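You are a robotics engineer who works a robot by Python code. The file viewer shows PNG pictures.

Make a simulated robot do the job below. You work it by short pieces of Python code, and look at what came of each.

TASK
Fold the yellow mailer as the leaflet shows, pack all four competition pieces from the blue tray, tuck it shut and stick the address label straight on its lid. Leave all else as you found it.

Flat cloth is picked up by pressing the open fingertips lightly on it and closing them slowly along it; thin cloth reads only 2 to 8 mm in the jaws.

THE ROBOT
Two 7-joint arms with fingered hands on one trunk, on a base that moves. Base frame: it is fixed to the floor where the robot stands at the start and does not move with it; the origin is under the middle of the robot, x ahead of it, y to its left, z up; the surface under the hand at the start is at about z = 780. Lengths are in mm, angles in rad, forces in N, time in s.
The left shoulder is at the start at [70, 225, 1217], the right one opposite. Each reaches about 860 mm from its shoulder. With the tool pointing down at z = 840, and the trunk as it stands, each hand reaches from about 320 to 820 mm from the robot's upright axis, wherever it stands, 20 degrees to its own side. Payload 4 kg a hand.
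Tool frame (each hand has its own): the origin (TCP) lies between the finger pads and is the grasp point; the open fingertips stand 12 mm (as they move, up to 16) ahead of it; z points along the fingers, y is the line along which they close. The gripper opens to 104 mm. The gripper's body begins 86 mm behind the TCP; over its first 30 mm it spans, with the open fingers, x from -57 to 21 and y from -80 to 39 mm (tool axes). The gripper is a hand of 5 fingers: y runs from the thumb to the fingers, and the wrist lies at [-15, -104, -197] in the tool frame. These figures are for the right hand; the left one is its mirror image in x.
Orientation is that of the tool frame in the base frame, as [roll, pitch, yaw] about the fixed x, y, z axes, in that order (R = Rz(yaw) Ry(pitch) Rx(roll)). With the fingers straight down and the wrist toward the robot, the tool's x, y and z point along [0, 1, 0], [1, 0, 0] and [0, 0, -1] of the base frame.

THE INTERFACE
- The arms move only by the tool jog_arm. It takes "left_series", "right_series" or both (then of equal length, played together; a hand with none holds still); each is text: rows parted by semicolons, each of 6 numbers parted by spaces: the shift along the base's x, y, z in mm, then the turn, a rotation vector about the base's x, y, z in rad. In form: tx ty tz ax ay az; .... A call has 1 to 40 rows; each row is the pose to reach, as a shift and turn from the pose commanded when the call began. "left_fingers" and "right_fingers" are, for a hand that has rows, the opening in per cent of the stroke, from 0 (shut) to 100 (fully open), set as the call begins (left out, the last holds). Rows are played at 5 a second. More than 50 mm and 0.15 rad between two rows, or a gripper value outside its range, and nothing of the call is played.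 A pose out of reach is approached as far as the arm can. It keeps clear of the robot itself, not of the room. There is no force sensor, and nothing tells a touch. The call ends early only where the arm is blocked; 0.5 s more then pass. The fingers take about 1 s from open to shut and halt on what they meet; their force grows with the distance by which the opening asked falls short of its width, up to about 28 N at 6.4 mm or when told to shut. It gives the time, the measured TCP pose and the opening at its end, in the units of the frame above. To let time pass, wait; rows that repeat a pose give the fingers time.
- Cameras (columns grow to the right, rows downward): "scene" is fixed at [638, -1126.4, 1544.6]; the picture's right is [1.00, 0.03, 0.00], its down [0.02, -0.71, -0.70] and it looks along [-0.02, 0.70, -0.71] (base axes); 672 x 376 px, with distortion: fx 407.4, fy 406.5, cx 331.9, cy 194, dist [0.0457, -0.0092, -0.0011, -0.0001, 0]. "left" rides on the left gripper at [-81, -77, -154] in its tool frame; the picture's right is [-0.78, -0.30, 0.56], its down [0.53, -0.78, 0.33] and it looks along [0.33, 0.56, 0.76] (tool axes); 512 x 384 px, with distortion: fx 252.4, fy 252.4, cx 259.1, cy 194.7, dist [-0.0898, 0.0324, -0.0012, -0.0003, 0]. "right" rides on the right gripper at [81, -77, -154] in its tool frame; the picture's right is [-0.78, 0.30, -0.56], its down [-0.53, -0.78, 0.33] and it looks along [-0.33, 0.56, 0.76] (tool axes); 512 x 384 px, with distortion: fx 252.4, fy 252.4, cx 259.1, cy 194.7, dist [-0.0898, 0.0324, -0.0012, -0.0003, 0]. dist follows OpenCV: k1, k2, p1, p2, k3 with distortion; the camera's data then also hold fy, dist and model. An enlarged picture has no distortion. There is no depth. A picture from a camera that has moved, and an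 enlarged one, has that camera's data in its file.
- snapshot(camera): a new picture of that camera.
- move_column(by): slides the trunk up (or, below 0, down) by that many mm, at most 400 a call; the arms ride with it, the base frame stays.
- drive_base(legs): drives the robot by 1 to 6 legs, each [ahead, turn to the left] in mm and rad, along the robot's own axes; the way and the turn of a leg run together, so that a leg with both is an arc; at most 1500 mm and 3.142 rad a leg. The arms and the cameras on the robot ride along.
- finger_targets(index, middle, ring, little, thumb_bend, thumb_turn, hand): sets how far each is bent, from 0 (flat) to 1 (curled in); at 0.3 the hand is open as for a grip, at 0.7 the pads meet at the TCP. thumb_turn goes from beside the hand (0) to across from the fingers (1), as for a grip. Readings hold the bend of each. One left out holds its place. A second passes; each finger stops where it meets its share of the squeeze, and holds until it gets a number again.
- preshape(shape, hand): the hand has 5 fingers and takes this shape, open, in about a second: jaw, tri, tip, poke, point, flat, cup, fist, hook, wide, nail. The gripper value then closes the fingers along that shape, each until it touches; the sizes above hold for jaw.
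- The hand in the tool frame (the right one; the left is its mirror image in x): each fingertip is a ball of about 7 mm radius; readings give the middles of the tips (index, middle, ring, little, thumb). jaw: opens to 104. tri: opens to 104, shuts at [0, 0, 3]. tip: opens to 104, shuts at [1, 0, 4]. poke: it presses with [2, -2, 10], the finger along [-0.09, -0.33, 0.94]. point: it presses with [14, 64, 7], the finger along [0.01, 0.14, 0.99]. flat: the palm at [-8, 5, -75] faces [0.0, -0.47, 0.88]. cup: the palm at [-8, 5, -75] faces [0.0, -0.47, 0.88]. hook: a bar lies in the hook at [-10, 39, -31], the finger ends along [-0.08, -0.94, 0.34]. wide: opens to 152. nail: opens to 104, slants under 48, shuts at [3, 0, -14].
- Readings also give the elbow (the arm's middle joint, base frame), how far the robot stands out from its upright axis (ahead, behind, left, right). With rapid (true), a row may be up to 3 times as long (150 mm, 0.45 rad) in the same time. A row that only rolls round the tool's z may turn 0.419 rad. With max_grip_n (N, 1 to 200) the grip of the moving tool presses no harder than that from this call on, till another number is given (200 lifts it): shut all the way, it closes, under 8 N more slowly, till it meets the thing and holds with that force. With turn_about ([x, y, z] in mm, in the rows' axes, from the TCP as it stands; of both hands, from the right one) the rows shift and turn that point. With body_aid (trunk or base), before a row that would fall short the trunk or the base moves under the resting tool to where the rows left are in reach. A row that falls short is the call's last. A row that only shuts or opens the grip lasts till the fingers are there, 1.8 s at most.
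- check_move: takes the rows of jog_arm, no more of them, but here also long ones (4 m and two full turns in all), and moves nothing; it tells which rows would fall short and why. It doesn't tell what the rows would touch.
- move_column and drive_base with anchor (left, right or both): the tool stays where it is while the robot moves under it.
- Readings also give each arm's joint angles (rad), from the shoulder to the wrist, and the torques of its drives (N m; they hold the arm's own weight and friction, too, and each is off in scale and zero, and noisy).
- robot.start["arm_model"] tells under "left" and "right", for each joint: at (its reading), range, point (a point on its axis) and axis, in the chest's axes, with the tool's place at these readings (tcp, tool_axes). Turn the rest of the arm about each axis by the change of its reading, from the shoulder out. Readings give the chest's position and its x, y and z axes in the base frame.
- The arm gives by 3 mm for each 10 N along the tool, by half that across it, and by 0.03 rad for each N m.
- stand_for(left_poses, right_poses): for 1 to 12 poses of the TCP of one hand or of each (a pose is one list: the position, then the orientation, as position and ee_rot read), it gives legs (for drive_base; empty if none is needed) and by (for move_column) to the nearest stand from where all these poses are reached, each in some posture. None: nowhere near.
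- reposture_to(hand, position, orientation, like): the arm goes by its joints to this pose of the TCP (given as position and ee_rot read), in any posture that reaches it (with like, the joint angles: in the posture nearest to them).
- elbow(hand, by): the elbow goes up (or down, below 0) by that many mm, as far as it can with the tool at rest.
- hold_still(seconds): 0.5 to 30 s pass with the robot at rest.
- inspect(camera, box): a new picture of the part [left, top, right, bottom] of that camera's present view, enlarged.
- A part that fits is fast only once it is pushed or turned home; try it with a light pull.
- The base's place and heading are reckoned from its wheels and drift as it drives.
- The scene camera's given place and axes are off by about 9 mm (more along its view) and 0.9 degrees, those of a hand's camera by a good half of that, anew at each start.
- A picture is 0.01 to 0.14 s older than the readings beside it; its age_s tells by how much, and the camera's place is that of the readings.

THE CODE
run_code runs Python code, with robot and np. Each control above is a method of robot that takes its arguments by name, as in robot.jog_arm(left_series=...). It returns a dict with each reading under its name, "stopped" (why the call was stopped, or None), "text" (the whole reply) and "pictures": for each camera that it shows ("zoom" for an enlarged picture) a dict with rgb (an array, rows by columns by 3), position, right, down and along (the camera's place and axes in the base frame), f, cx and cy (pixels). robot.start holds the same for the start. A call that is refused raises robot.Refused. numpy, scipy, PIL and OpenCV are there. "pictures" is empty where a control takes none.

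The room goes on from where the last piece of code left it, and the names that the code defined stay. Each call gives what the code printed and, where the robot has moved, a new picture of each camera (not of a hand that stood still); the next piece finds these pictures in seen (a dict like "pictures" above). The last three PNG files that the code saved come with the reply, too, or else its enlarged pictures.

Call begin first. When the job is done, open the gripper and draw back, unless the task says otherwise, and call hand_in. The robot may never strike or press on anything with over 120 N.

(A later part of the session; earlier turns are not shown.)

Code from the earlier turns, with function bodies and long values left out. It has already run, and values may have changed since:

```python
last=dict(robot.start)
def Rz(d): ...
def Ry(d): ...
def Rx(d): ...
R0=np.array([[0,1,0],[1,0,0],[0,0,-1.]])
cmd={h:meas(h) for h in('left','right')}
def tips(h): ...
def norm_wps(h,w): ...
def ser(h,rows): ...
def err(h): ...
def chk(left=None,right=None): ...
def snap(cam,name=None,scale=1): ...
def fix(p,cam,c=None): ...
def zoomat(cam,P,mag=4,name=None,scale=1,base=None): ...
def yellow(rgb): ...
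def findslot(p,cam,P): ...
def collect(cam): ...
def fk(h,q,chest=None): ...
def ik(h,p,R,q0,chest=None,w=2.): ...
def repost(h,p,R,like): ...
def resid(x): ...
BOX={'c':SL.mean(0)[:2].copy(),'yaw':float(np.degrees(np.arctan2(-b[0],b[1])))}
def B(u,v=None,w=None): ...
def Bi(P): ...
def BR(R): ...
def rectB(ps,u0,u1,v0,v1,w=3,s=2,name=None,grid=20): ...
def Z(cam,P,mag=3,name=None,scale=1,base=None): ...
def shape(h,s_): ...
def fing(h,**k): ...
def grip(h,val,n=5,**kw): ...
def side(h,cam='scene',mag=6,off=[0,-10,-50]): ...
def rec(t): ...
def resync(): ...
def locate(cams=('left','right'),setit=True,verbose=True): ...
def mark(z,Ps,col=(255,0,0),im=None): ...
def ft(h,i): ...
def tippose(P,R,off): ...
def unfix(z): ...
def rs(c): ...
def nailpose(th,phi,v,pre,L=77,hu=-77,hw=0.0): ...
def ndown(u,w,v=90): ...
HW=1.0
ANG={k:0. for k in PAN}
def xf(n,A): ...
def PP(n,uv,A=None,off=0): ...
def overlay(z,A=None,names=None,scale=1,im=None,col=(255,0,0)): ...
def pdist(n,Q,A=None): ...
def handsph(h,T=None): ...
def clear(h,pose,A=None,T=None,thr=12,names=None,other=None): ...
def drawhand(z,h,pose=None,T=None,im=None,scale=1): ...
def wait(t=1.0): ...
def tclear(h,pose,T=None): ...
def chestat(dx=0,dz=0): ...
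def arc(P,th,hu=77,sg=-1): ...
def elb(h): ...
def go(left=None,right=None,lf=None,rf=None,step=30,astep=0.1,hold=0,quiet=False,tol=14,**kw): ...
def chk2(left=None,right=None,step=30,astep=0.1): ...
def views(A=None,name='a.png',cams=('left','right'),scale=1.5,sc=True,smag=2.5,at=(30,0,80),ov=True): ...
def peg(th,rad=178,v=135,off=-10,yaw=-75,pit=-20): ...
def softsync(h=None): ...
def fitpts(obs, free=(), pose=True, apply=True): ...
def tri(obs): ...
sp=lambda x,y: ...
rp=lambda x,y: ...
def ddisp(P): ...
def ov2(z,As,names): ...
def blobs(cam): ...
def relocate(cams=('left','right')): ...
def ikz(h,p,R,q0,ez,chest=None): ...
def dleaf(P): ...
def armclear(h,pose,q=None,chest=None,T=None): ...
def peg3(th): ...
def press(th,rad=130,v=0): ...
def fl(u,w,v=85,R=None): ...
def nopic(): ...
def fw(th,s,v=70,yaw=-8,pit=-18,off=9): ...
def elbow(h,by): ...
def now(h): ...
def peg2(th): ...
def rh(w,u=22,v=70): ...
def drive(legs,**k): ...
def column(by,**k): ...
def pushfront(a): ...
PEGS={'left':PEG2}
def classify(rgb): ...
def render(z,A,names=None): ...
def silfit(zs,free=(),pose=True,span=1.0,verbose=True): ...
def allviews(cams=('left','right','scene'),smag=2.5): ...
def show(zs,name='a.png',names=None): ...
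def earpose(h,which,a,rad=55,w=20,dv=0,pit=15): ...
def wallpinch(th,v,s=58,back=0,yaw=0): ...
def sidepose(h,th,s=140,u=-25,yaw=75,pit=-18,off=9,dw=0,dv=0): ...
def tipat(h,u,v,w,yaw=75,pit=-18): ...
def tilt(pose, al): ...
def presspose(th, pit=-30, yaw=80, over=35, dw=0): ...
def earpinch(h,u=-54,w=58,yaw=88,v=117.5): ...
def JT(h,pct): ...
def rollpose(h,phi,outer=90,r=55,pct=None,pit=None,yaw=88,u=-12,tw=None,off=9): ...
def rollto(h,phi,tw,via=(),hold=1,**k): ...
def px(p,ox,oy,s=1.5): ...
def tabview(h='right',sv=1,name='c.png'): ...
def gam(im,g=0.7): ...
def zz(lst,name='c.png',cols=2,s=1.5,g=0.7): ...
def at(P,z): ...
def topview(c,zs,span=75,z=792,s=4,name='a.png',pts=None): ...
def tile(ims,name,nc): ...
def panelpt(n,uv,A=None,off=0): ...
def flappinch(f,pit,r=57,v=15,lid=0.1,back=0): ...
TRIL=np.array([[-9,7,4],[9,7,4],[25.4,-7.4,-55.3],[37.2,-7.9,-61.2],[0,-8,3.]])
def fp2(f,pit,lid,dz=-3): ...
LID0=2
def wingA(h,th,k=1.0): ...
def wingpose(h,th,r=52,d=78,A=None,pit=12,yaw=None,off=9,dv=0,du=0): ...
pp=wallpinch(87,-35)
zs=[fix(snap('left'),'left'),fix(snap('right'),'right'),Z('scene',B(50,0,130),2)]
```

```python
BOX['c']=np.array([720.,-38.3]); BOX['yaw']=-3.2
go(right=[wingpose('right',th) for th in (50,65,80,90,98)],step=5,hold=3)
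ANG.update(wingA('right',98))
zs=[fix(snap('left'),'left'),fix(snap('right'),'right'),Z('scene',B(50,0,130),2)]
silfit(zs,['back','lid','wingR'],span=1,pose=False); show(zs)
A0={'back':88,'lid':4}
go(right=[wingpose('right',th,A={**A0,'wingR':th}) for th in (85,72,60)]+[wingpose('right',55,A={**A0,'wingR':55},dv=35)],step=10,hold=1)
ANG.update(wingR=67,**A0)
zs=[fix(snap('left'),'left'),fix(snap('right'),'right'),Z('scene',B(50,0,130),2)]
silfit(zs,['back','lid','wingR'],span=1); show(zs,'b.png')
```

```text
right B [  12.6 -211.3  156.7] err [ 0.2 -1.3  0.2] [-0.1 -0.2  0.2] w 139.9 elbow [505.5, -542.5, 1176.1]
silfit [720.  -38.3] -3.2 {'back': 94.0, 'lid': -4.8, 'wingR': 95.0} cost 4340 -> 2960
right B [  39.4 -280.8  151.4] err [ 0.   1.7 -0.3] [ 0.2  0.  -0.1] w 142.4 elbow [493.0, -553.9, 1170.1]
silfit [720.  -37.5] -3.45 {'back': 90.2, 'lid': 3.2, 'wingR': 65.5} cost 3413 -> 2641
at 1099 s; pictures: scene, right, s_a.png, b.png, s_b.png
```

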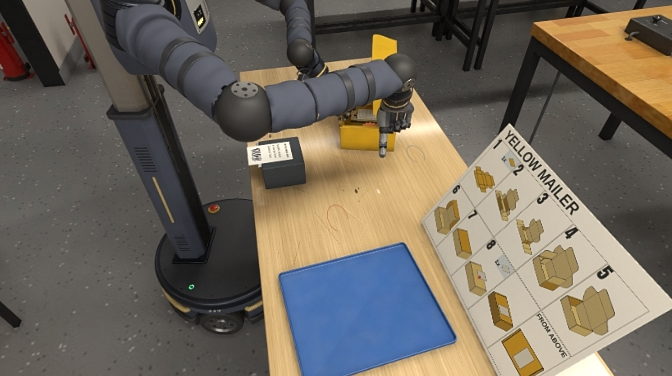

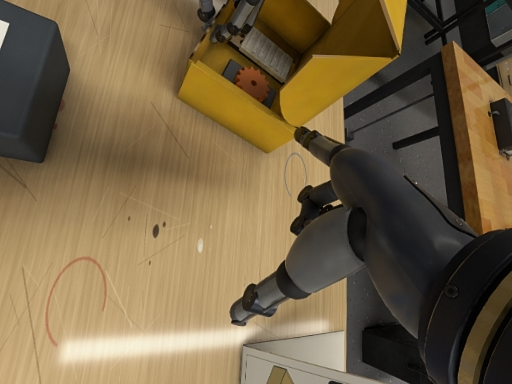

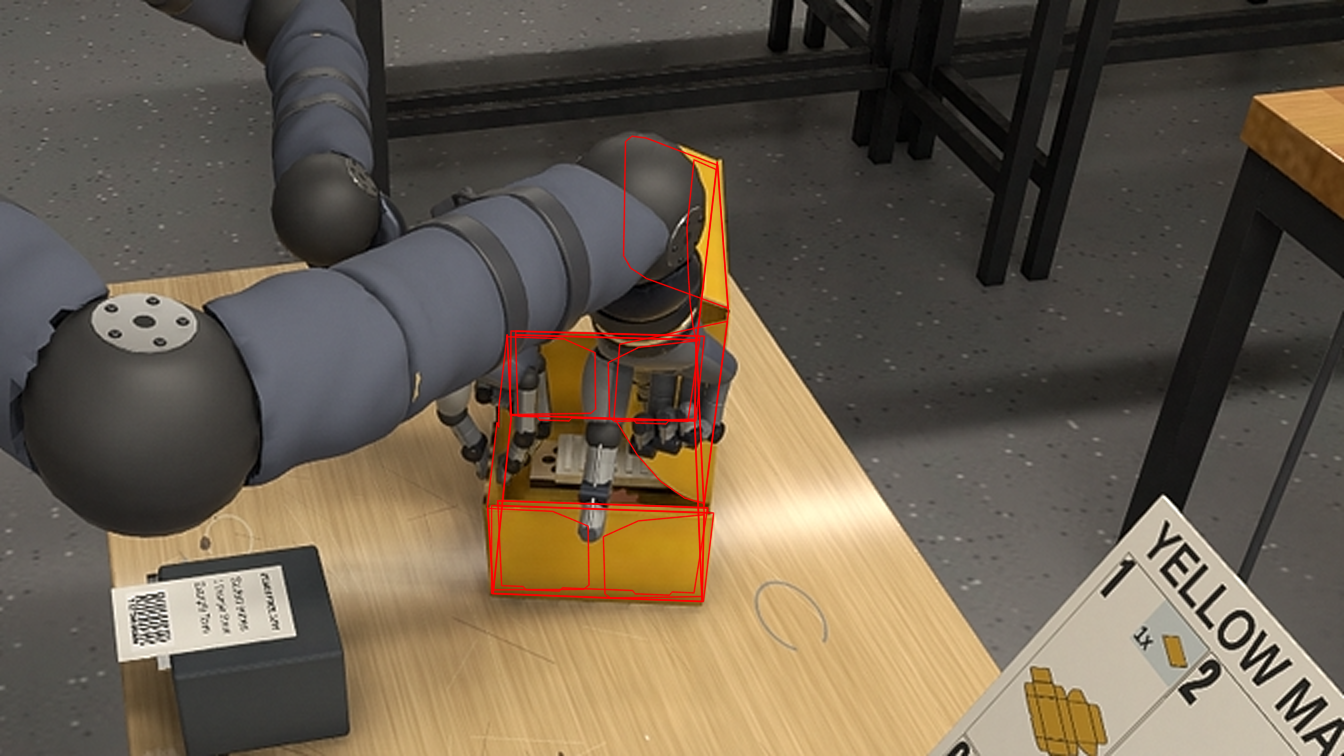

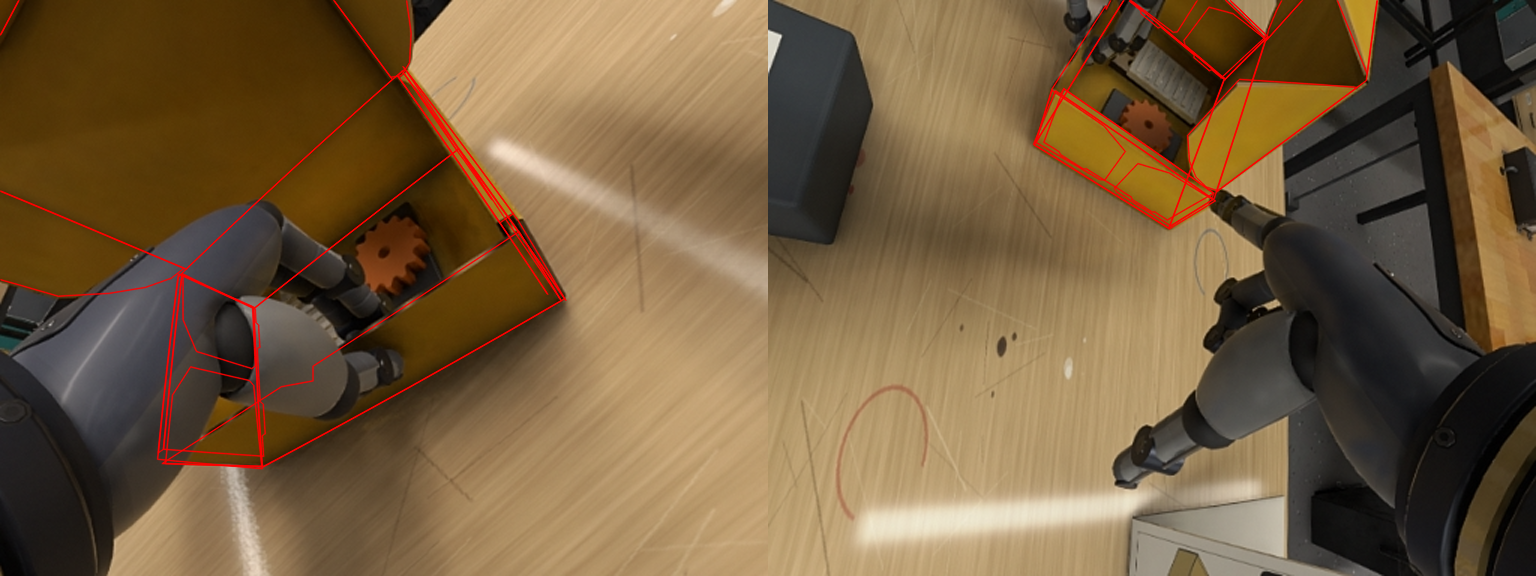

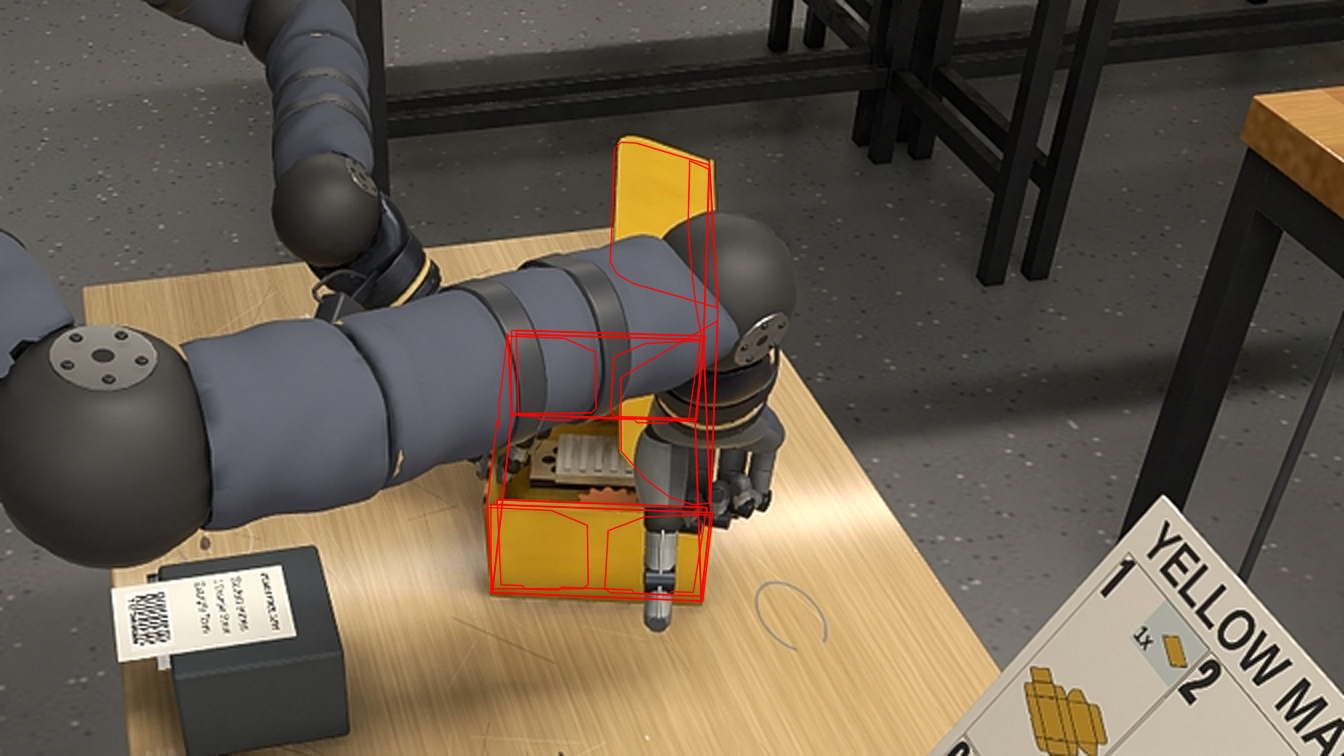

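```python
BOX['c']=np.array([720.,-38.]); BOX['yaw']=-3.3; ANG.update(back=89.5,lid=3.5,wingR=65.5)
def wallpinchR(v,roll,back=0,pit=-3,s=56):
    R=BR(Rx(roll)@Ry(pit)@R0); P=B(-80,v,HW+s); return (P-back*R[:,2],R)
for roll in (15,25,35):
    p=wallpinchR(30,roll); print(roll,Bi(p[0]+p[1]@[-15,-104,-197]),clear('right',p,T=JT('right',0),A={'lid':18},thr=20),'|',armclear('right',p))
    print(chk2(right=[(B(-40,-260,190),BR(Rz(65)@R0)),(B(-110,-120,175),BR(Rz(30)@Rx(roll)@R0)),wallpinchR(30,roll,back=70),p]))
LID0=3.5
def wingA(h,th,k=1.0,th0=0):
    te=np.clip(min(th-th0,15+0.17*th),0,99); ps=0.80*te*np.cos(np.radians(th))*k
    return {'wing'+('L' if h=='left' else 'R'):th,'lid':LID0+ps-0.5,'back':90}
for th in (10,20,35,50,65,80,98):
    A=wingA('left',th,th0=10); p=wingpose('left',th,A=A)
    print(th,Bi(p[0]+p[1]@PEGS['left'][0]),clear('left',p,A=A,T=PEGS['left'],other=(wallpinchR(30,25),JT('right',0))),'|',armclear('left',p,T=PEGS['left'])[:45])
```

```text
15 [-194.2  -34.   237.9] front:middle2 -2+ | ik 0 q4 1.76 q6 -1.46 elbow [ 438. -352.  955.] disp: hand 146 fore 45 leaf 390
right hand would fall short: row 16, 17, 18, 19, 20 (row 16: the arm would meet the other arm; short by 16.0 mm and 0.07 rad; the last pose is in reach with the trunk moved by -150.0 mm; with body_aid the robot looks for a place from which the rows are in reach)
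25 [-194.2  -64.4  224. ] front:middle2 -2+ | ik 0 q4 1.81 q6 -1.27 elbow [ 383. -357.  924.] disp: hand 121 fore 17 leaf 402
right hand would fall short: row 18, 19, 20, 21 (row 18: the arm would meet the other arm; short by 13.0 mm and 0.052 rad; the last pose is in reach with the trunk moved by 100.0 mm; with body_aid the robot looks for a place from which the rows are in reach)
35 [-194.2  -92.   205.1] front:middle2 -2+ | ik 0 q4 1.84 q6 -1.04 elbow [ 299. -319.  900.] disp: hand 96 fore 17 leaf 390
right hand would fall short: row 21, 22 (row 21: the arm would meet the other arm; short by 22.0 mm and 0.0 rad; the last pose is in reach with the trunk moved by 50.0 mm; with body_aid the robot looks for a place from which the rows are in reach)
10 [ 72.8 163.8 156.9] wingL:index2 -0- | ik 0 q4 0.60 q6 -1.65 elbow [ 522.  256. 1138
20 [ 53.6 162.9 154. ] wingL:index2 -0- | ik 0 q4 0.81 q6 -1.65 elbow [ 501.  283. 1121
35 [ 33.  158.8 147.2] wingL:index2 -0- | ik 0 q4 0.99 q6 -1.63 elbow [ 479.  305. 1108
50 [ 23.8 151.3 145.5] wingL:index2 -0- | ik 0 q4 1.08 q6 -1.61 elbow [ 469.  315. 1102
65 [ 18.6 141.1 146.5] wingL:index2 -0- | ik 0 q4 1.21 q6 -1.56 elbow [ 455.  327. 1099
80 [ 18.3 128.9 150.4] wingL:index2 -0- | ik 0 q4 1.31 q6 -1.52 elbow [ 447.  335. 1098
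98 [ 25.  112.7 157.5] wingL:index2 -0- | ik 0 q4 1.37 q6 -1.49 elbow [ 447.  336. 1100
at 1099 s; pictures: scene
```

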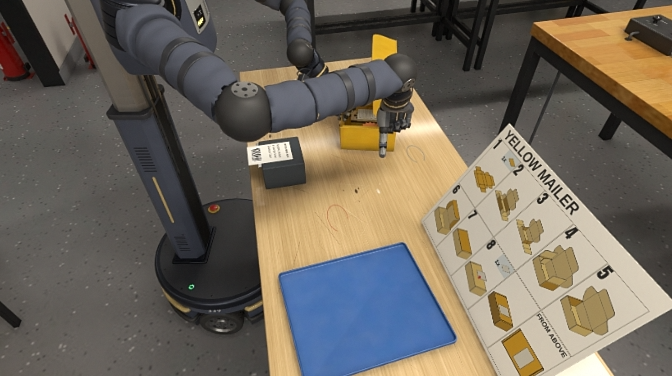

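```python
pp=wallpinch(87,-35)
go(left=[(pp[0]-[0,0,4],pp[1])],step=4,quiet=True)
grip('left',40,n=5)
go(left=[wallpinch(87,-35,back=65),(B(-110,80,170),BR(Rz(-30)@R0)),(B(-30,320,175),BR(Rz(-75)@Ry(8)@R0))],step=25)
shape('left','tip'); fing('left',index=0)
go(right=[(B(-40,-290,190),BR(Rz(70)@R0))],step=25)
shape('right','jaw')
print(chk2(right=[(B(-110,-120,175),BR(Rz(30)@Rx(25)@R0)),wallpinchR(30,25,back=70),wallpinchR(30,25)]))
go(right=[(B(-110,-130,175),BR(Rz(35)@Rx(20)@R0))],rf=35,step=22); print(now('right'))
print(np.array(last['left_fingertips']))
```

```text
left B [-30.6 320.1 174.1] err [-0.6  0.1 -0.9] [-0.3 -0.   0.1] w 42.0 elbow [400.2, 399.2, 1180.3]
right B [ -39.  -291.1  191.4] err [ 0.9 -1.2  1.4] [ 0.1 -0.  -0.1] w 143.3 elbow [399.2, -626.5, 1187.4]
every row is in reach
right B [-110.  -130.7  175.3] err [ 0.  -0.7  0.3] [ 0.  -0.1  0. ] w 37.1 elbow [457.8, -580.7, 1144.1]
ik 0 q4 2.22 q6 -0.89 elbow [ 456. -579. 1145.] disp: hand 106 fore 225 leaf 333
[[-11.5  95.7 -24.3]
 [  8.9  -4.1 -46.8]
 [ 25.2  -6.6 -56.2]
 [ 35.8  -8.5 -62.7]
 [  0.4 -59.8   2.2]]
at 1113 s; pictures: scene, right, left
```

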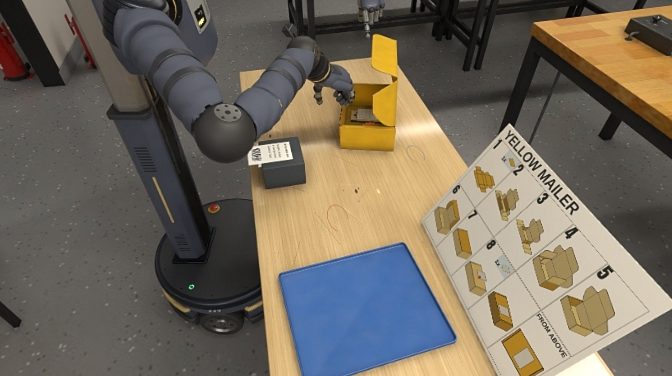

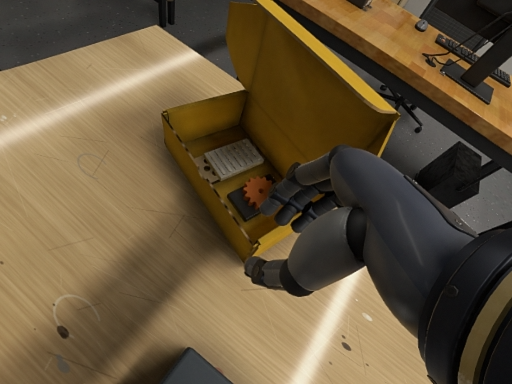

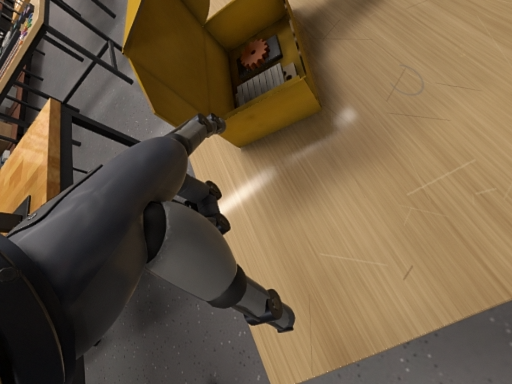

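```python
PEGS['left'][0]=np.array(last['left_fingertips'])[0]
go(right=[wallpinchR(38,25,back=70)],step=18); print(now('right'))
zs=[fix(snap('left'),'left'),fix(snap('right'),'right'),Z('scene',B(50,0,130),2)]
silfit(zs,['lid'],span=0.7)
pr=wallpinchR(38,25)
go(right=[pr],step=10,hold=1); print(now('right'))
grip('right',0,n=7,max_grip_n=28); print(last['right_width'])
go(right=[(pr[0]-[0,0,9],pr[1])],step=2,hold=2)
A=wingA('left',10,th0=10)
pl=[wingpose('left',10,A=A,du=24,dv=55,yaw=80),wingpose('left',10,A=A,du=18,yaw=82)]
print(chk2(left=pl))
go(left=pl,step=20,hold=1); print(Bi(tips('left')[0]),last['left_joint angles'])
zs=[fix(snap('left'),'left'),fix(snap('right'),'right'),Z('scene',B(50,0,130),2)]; show(zs)
```

```text
right B [-84.5   7.8 120.8] err [-0.9 -0.6  0.4] [-0.   0.2 -0.3] w 37.1 elbow [505.7, -422.3, 1030.6]
ik 0 q4 2.00 q6 -1.41 elbow [ 504. -421. 1033.] disp: hand 156 fore 132 leaf 359
silfit [717.4 -38. ] -3.12 {'lid': 3.5} cost 2988 -> 2402
right B [-80.5  38.4  57.4] err [-0.5  0.4  0.4] [-0.1  0.   0. ] w 37.1 elbow [490.3, -393.6, 1005.2]
ik 0 q4 1.81 q6 -1.28 elbow [ 493. -391. 1007.] disp: hand 127 fore 94 leaf 359
0.0
right B [-81.6  39.3  54.9] err [-1.6  1.4  6.9] [ 0.1 -0.6  0.3] w 0.0 elbow [490.8, -392.5, 1005.1]
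every row is in reach
left B [ 88.2 262.3 153.4] err [-0.3 -0.8  0.4] [-0.1 -0.   0.1] w 142.3 elbow [520.6, 276.6, 1175.9]
[ 90.7 163.  157.5] [1.381, 0.534, -1.379, 0.621, 1.838, -1.443, -1.485]
at 1125 s; pictures: scene, right, left, a.png, s_a.png
```

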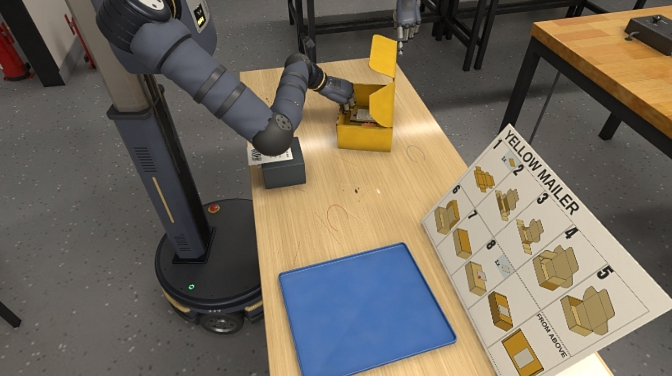

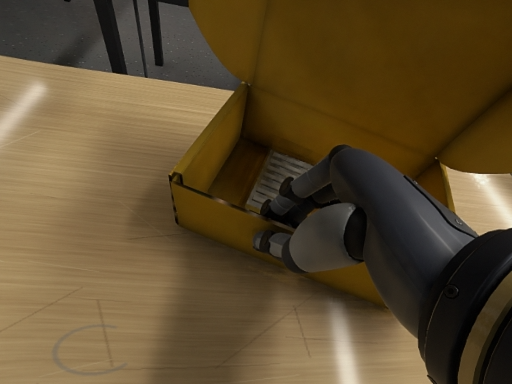

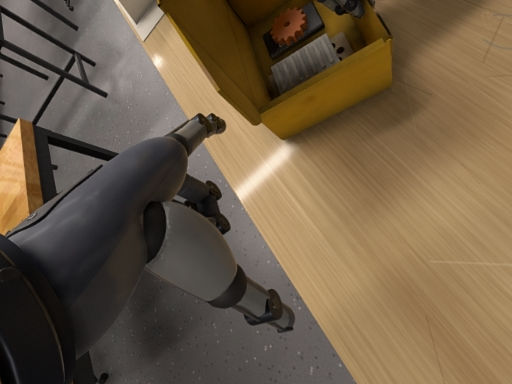

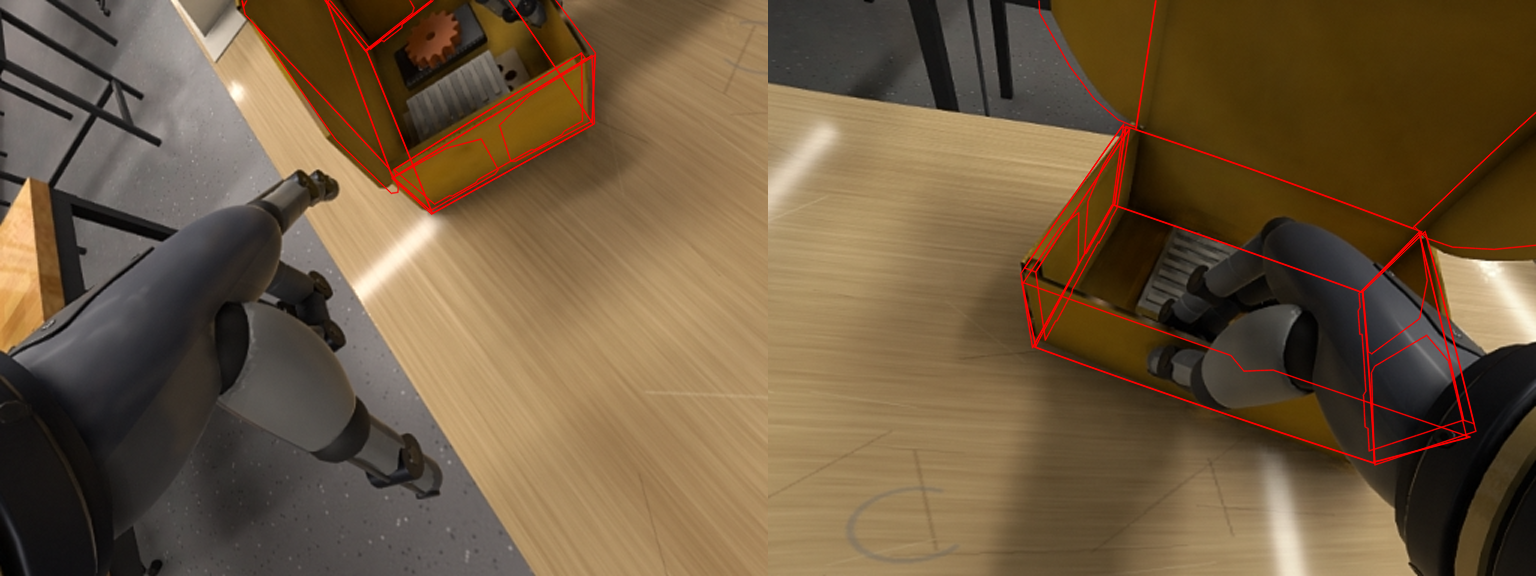

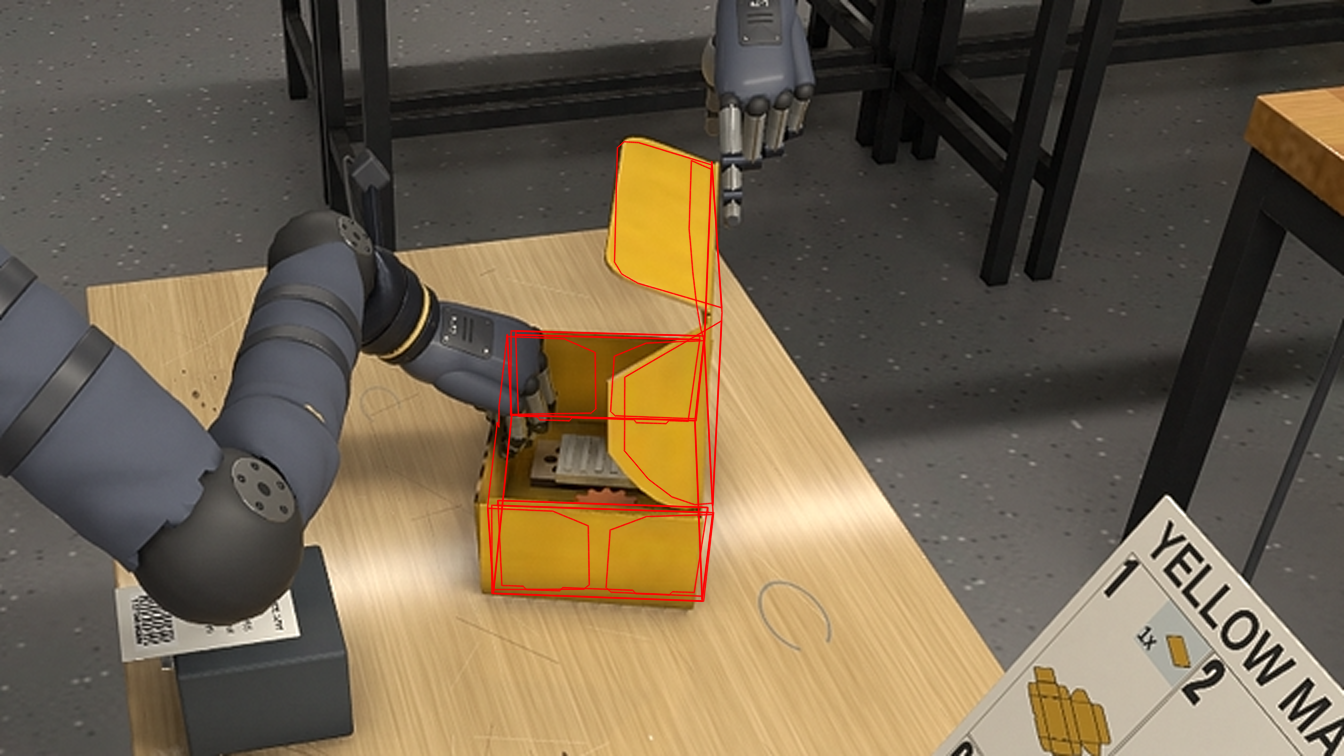

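```python
silfit(zs,['lid'],span=1)
def lw(th,**k):
    return wingpose('left',th,A=wingA('left',th,th0=10),yaw=np.interp(th,[10,50,95],[82,82,70]),**k)
print(chk2(left=[lw(th) for th in (10,20,35,50,65,80,98)]))
go(left=[lw(th) for th in (10,20,35)],step=6,hold=2)
ANG.update(wingA('left',35,th0=10))
zs=[fix(snap('left'),'left'),fix(snap('right'),'right'),Z('scene',B(50,0,130),2)]
silfit(zs,['lid','wingL'],span=1); show(zs)
```

```text
silfit [714.  -38.4] -5.12 {'lid': 3.5} cost 3642 -> 1742
every row is in reach
left B [ 31.2 259.5 143.8] err [0.6 1.4 0.4] [ 0.1 -0.2  0.6] w 140.8 elbow [477.3, 334.8, 1166.5]
silfit [709.5 -39.1] -3.62 {'lid': 8.5, 'wingL': 23.8} cost 4879 -> 1718
at 1128 s; pictures: scene, left, a.png, s_a.png
```

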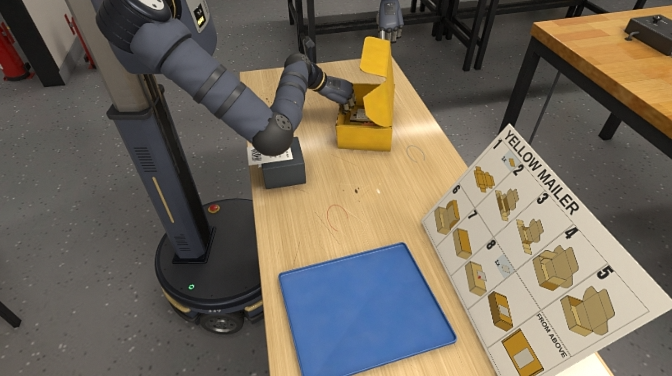

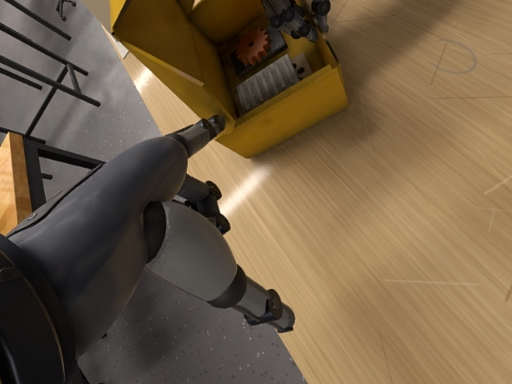

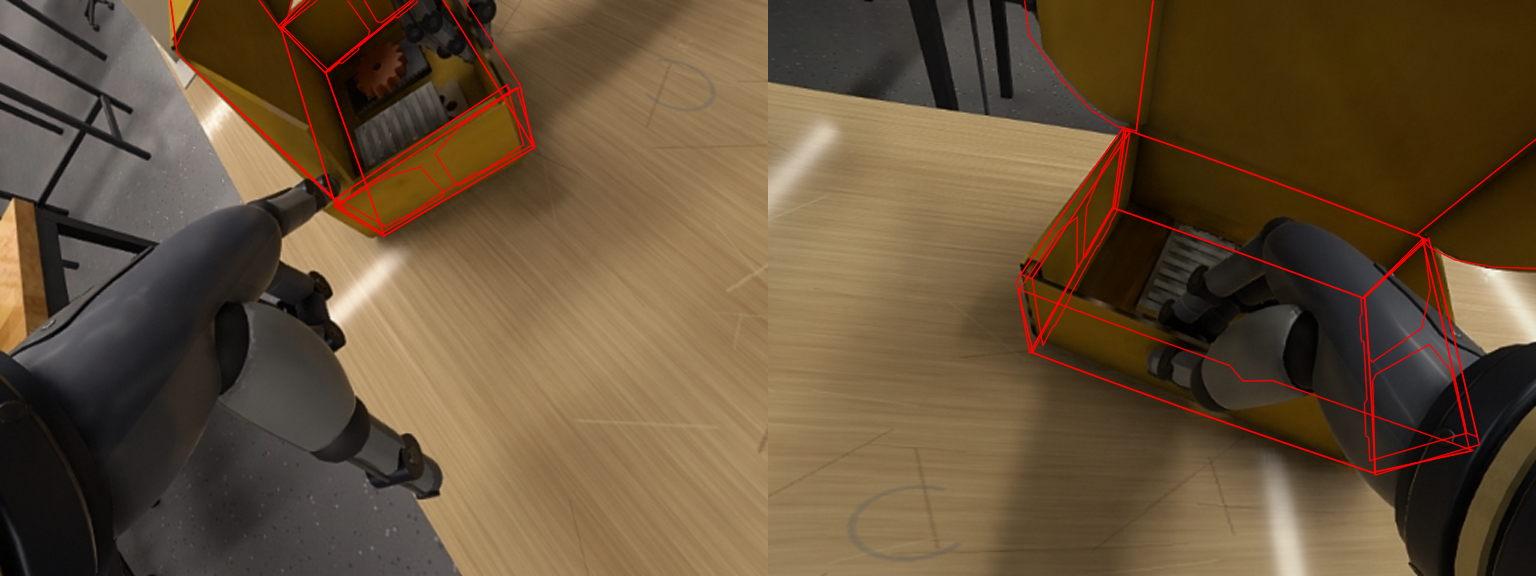

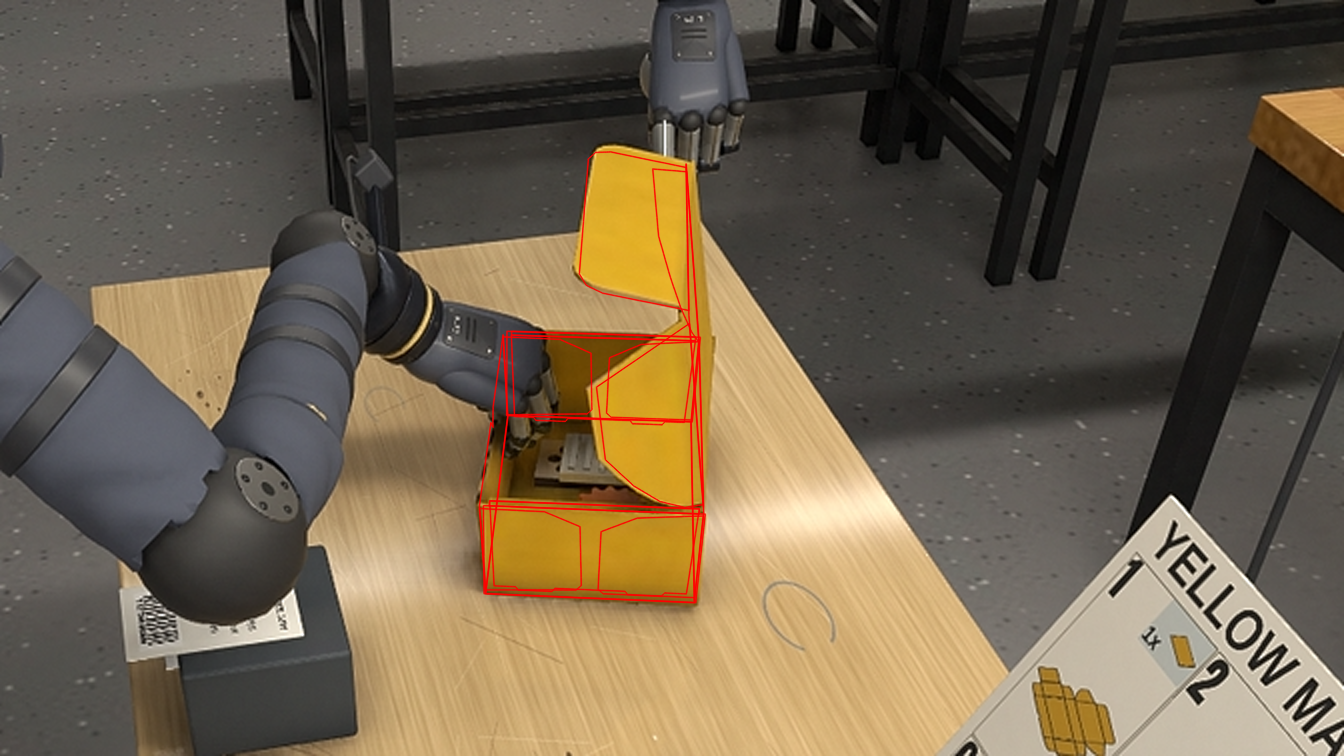

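```python
BOX['c']=np.array([714.,-38.4]); BOX['yaw']=-5.12; ANG.update(lid=11,wingL=42)
silfit(zs,['lid','wingL'],span=0.7,pose=False); show(zs)
q=Bi(tips('left')[0]); print(q, pdist('wingL',q[None]))
R_,t_=xf('wingL',ANG); print((q-t_)@R_)
```

```text
silfit [714.  -38.4] -5.12 {'lid': 10.7, 'wingL': 41.0} cost 1754 -> 1694
[ 33.4 160.9 145.9] (array([8.3]), array([-9.8]))
[228.8 168.6  -8.8]
at 1128 s; pictures: a.png, s_a.png
```

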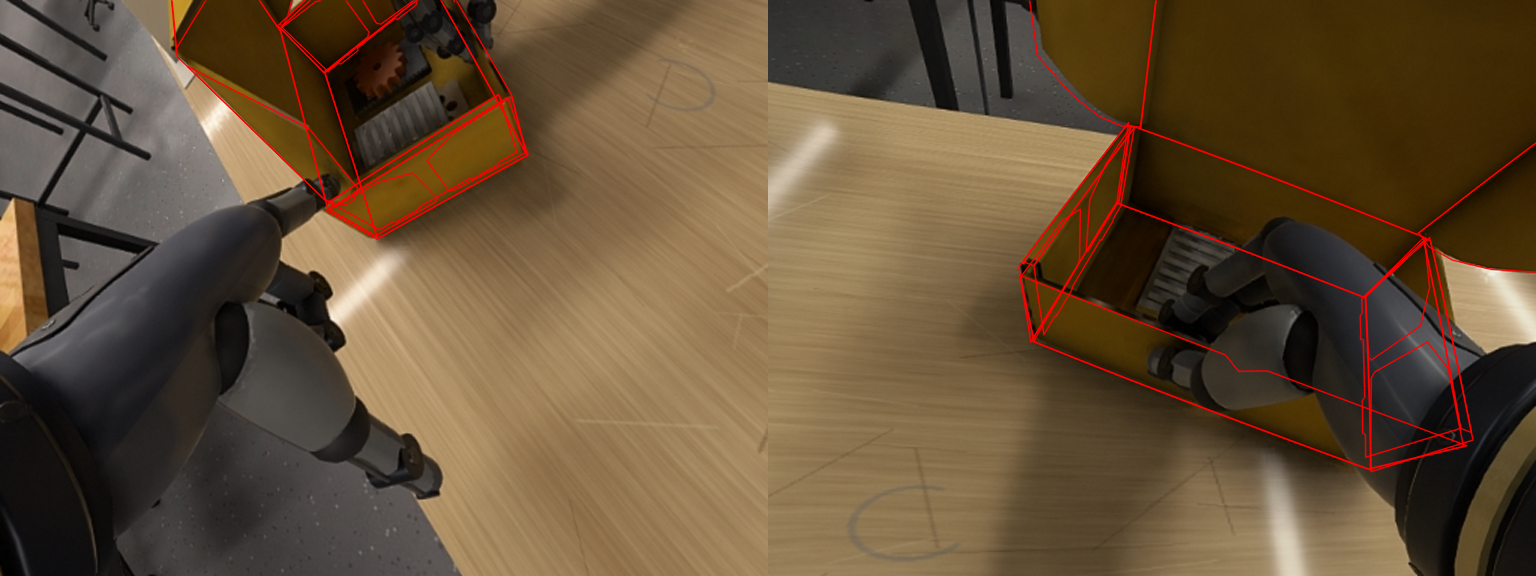

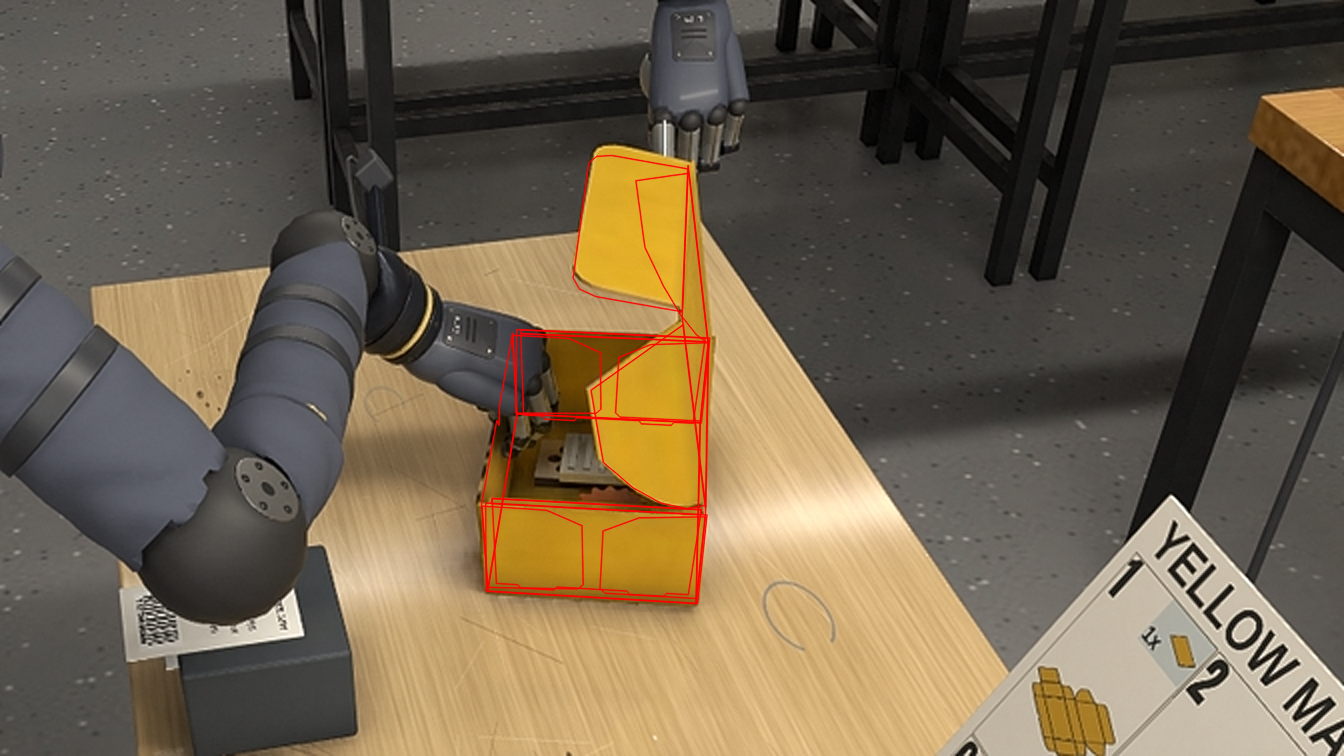

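```python
def lw2(th,lid,r=54,**k):
    return wingpose('left',th,A={'wingL':th,'lid':lid,'back':90},r=r,d=75,yaw=np.interp(th,[10,50,95],[82,82,70]),**k)
go(left=[lw2(52,10,56),lw2(65,9.5,55),lw2(80,6.5),lw2(90,3),lw2(98,0)],step=5,hold=3)
ANG.update(wingL=96,lid=1)
zs=[fix(snap('left'),'left'),fix(snap('right'),'right'),Z('scene',B(50,0,130),2)]
silfit(zs,['lid','wingL'],span=0.7,pose=False); show(zs)
go(left=[lw2(85,3),lw2(72,4),lw2(60,4),lw2(55,4,dv=35)],step=10,hold=1)
ANG.update(wingL=66,lid=4)
zs=[fix(snap('left'),'left'),fix(snap('right'),'right'),Z('scene',B(50,0,130),2)]
silfit(zs,['lid','wingL','wingR'],span=0.7); show(zs,'b.png')
```

```text
left B [ -0.5 209.4 150.2] err [0.2 0.3 0.1] [-0.3 -0.3 -0.1] w 143.6 elbow [448.3, 363.8, 1169.2]
silfit [714.  -38.4] -5.12 {'lid': 2.0, 'wingL': 79.2} cost 2542 -> 2342
left B [ 27.4 285.4 146.6] err [-0.5  1.9 -0.6] [-0.2 -0.1  0.3] w 142.1 elbow [472.4, 343.4, 1170.0]
silfit [714.5 -42.1] -6.17 {'lid': 2.7, 'wingL': 60.8, 'wingR': 45.5} cost 2659 -> 1560
at 1137 s; pictures: scene, left, s_a.png, b.png, s_b.png
```

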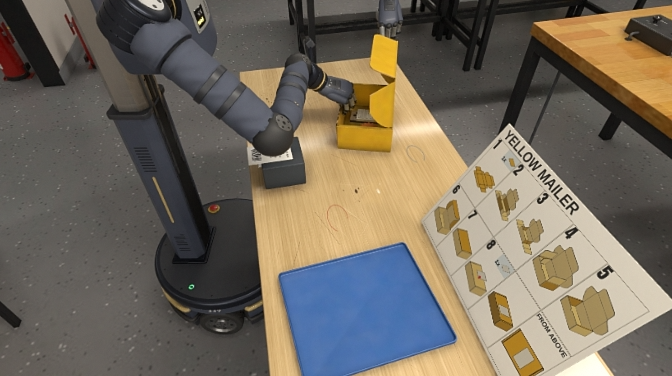

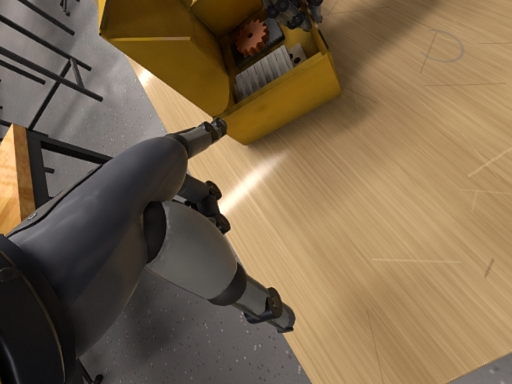

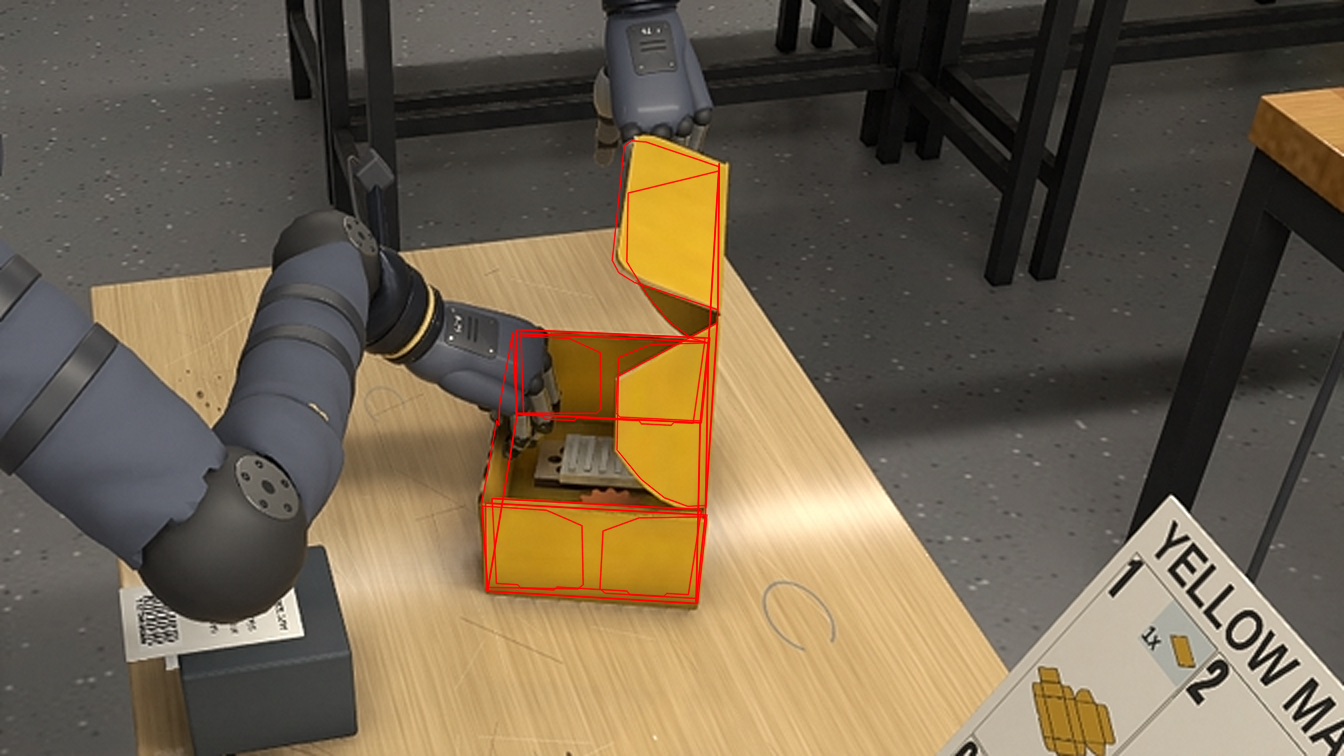

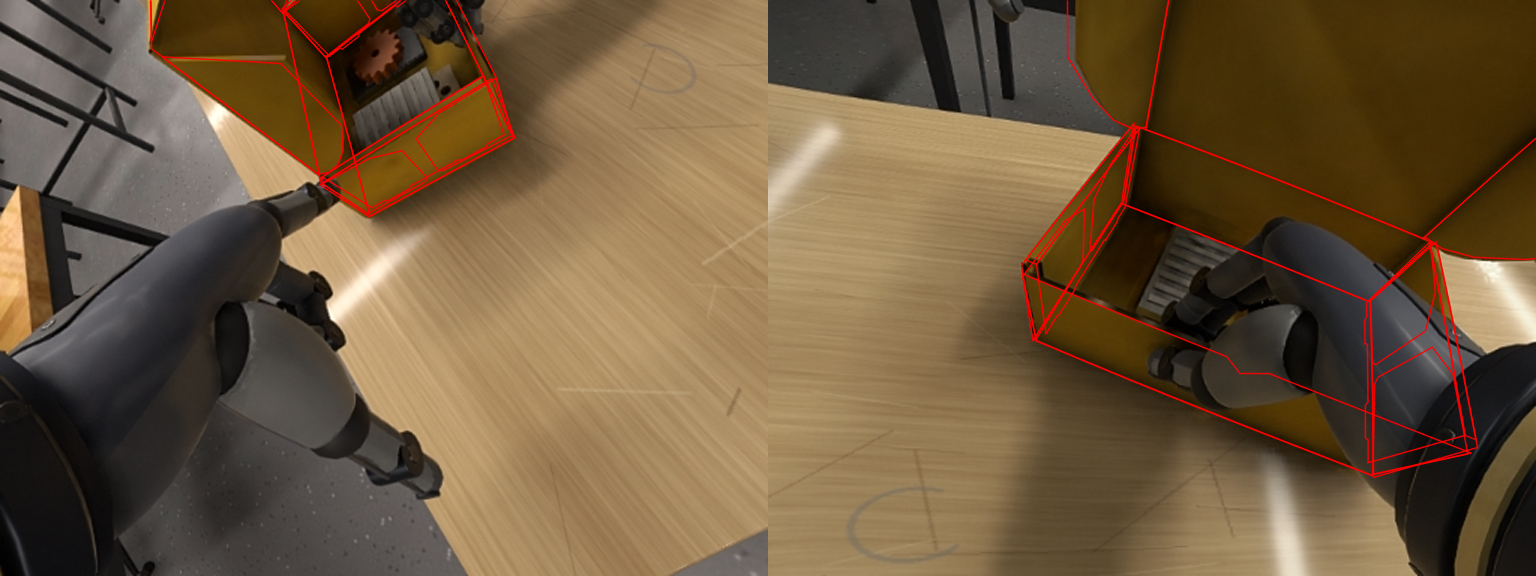

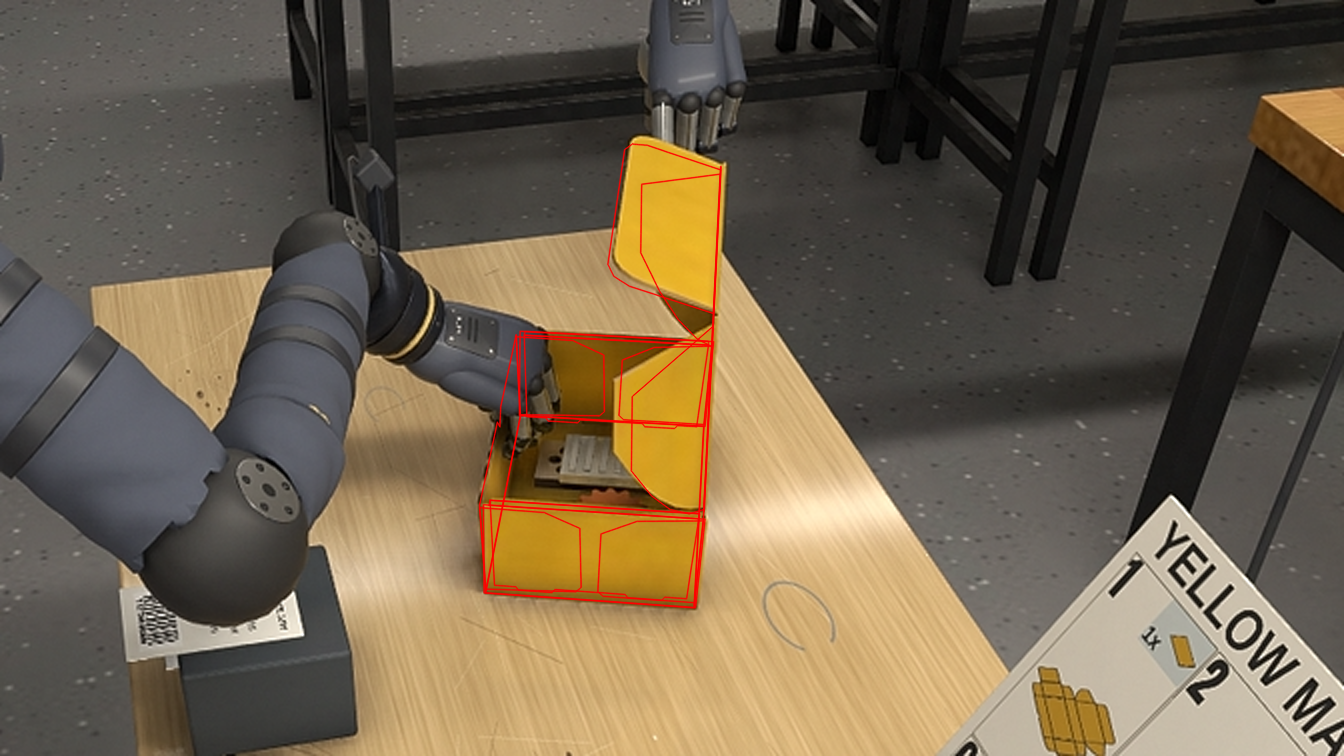

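```python
ANG.update(wingR=65,wingL=63)
pr=wallpinchR(38,25); p_now=cmd['right']
go(right=[(p_now[0]+[0,0,6],p_now[1])],step=3,quiet=True)
grip('right',35,n=5)
p_now=cmd['right']
go(right=[(p_now[0]-70*p_now[1][:,2],p_now[1]),(B(-120,-130,175),BR(Rz(35)@Rx(20)@R0)),(B(-40,-320,185),BR(Rz(70)@Ry(8)@R0))],step=22); print(now('right'))
shape('right','tip'); fing('right',index=0); wait(4)
print(np.array(last['right_fingertips'])[0])
def sq(h,th,lid,r=44,d=112,dv=0,pit=5):
    return wingpose(h,th,A={'wing'+('L' if h=='left' else 'R'):th,'lid':lid,'back':90},r=r,d=d,yaw=78,dv=dv,pit=pit)
go(right=[sq('right',62,3,dv=35)],left=[sq('left',60,3,dv=35)],step=20,hold=2)
zs=[fix(snap('left'),'left'),fix(snap('right'),'right'),Z('scene',B(50,0,130),2)]
silfit(zs,['lid'],span=0.7); show(zs)
for lid in (4,25,55):
    for h in ('left','right'):
        p=sq(h,96,lid); print(lid,h,clear(h,p,A={'lid':lid,'wingL':96,'wingR':96,'back':90},T=PEGS[h],thr=18),'|',armclear(h,p,T=PEGS[h]))
```

```text
right B [ -40.5 -317.5  186.7] err [-0.2  2.5  1.7] [-0.2  0.1  0.1] w 35.5 elbow [387.7, -633.1, 1194.8]
ik 0 q4 1.99 q6 -1.04 elbow [ 387. -634. 1196.] disp: hand 138 fore 295 leaf 227
[ 11.9  95.7 -23.9]
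left B [ 28.6 273.7 172.1] err [ 0.1  0.1 -1.1] [-0.2  0.2 -0.2] w 142.1 elbow [469.1, 344.7, 1170.0]
right B [  24.5 -270.8  174.2] err [-2.5  1.8  1. ] [ 0.1  0.1 -0.1] w 142.4 elbow [451.1, -592.3, 1181.2]
silfit [714.3 -41. ] -6.17 {'lid': 3.0} cost 2194 -> 2090
4 left wingL:index2 -0- | ik 0 q4 1.23 q6 -1.32 elbow [ 463.  350. 1167.] disp: hand 362 fore 532 leaf 516
4 right wingR:index2 -0- | ik 0 q4 1.72 q6 -1.01 elbow [ 480. -567. 1176.] disp: hand 165 fore 278 leaf 237
25 left wingL:index2 -0- | ik 0 q4 1.39 q6 -1.24 elbow [ 435.  372. 1158.] disp: hand 336 fore 515 leaf 530
25 right wingR:index2 0- | ik 0 q4 1.85 q6 -0.95 elbow [ 465. -578. 1166.] disp: hand 122 fore 245 leaf 258
55 left lid:index0 15+ | spL:index2 18- | inL:index2 18+ | wingL:index2 -0- | ik 0 q4 1.46 q6 -1.11 elbow [ 414.  382. 1141.] disp: hand 313 fore 483 leaf 539
55 right lid:index0 15+ | spR:index2 18- | inR:index2 18+ | wingR:index2 0- | ik 0 q4 1.90 q6 -0.84 elbow [ 452. -582. 1142.] disp: hand 73 fore 183 leaf 262
at 1154 s; pictures: scene, right, left, a.png, s_a.png
```

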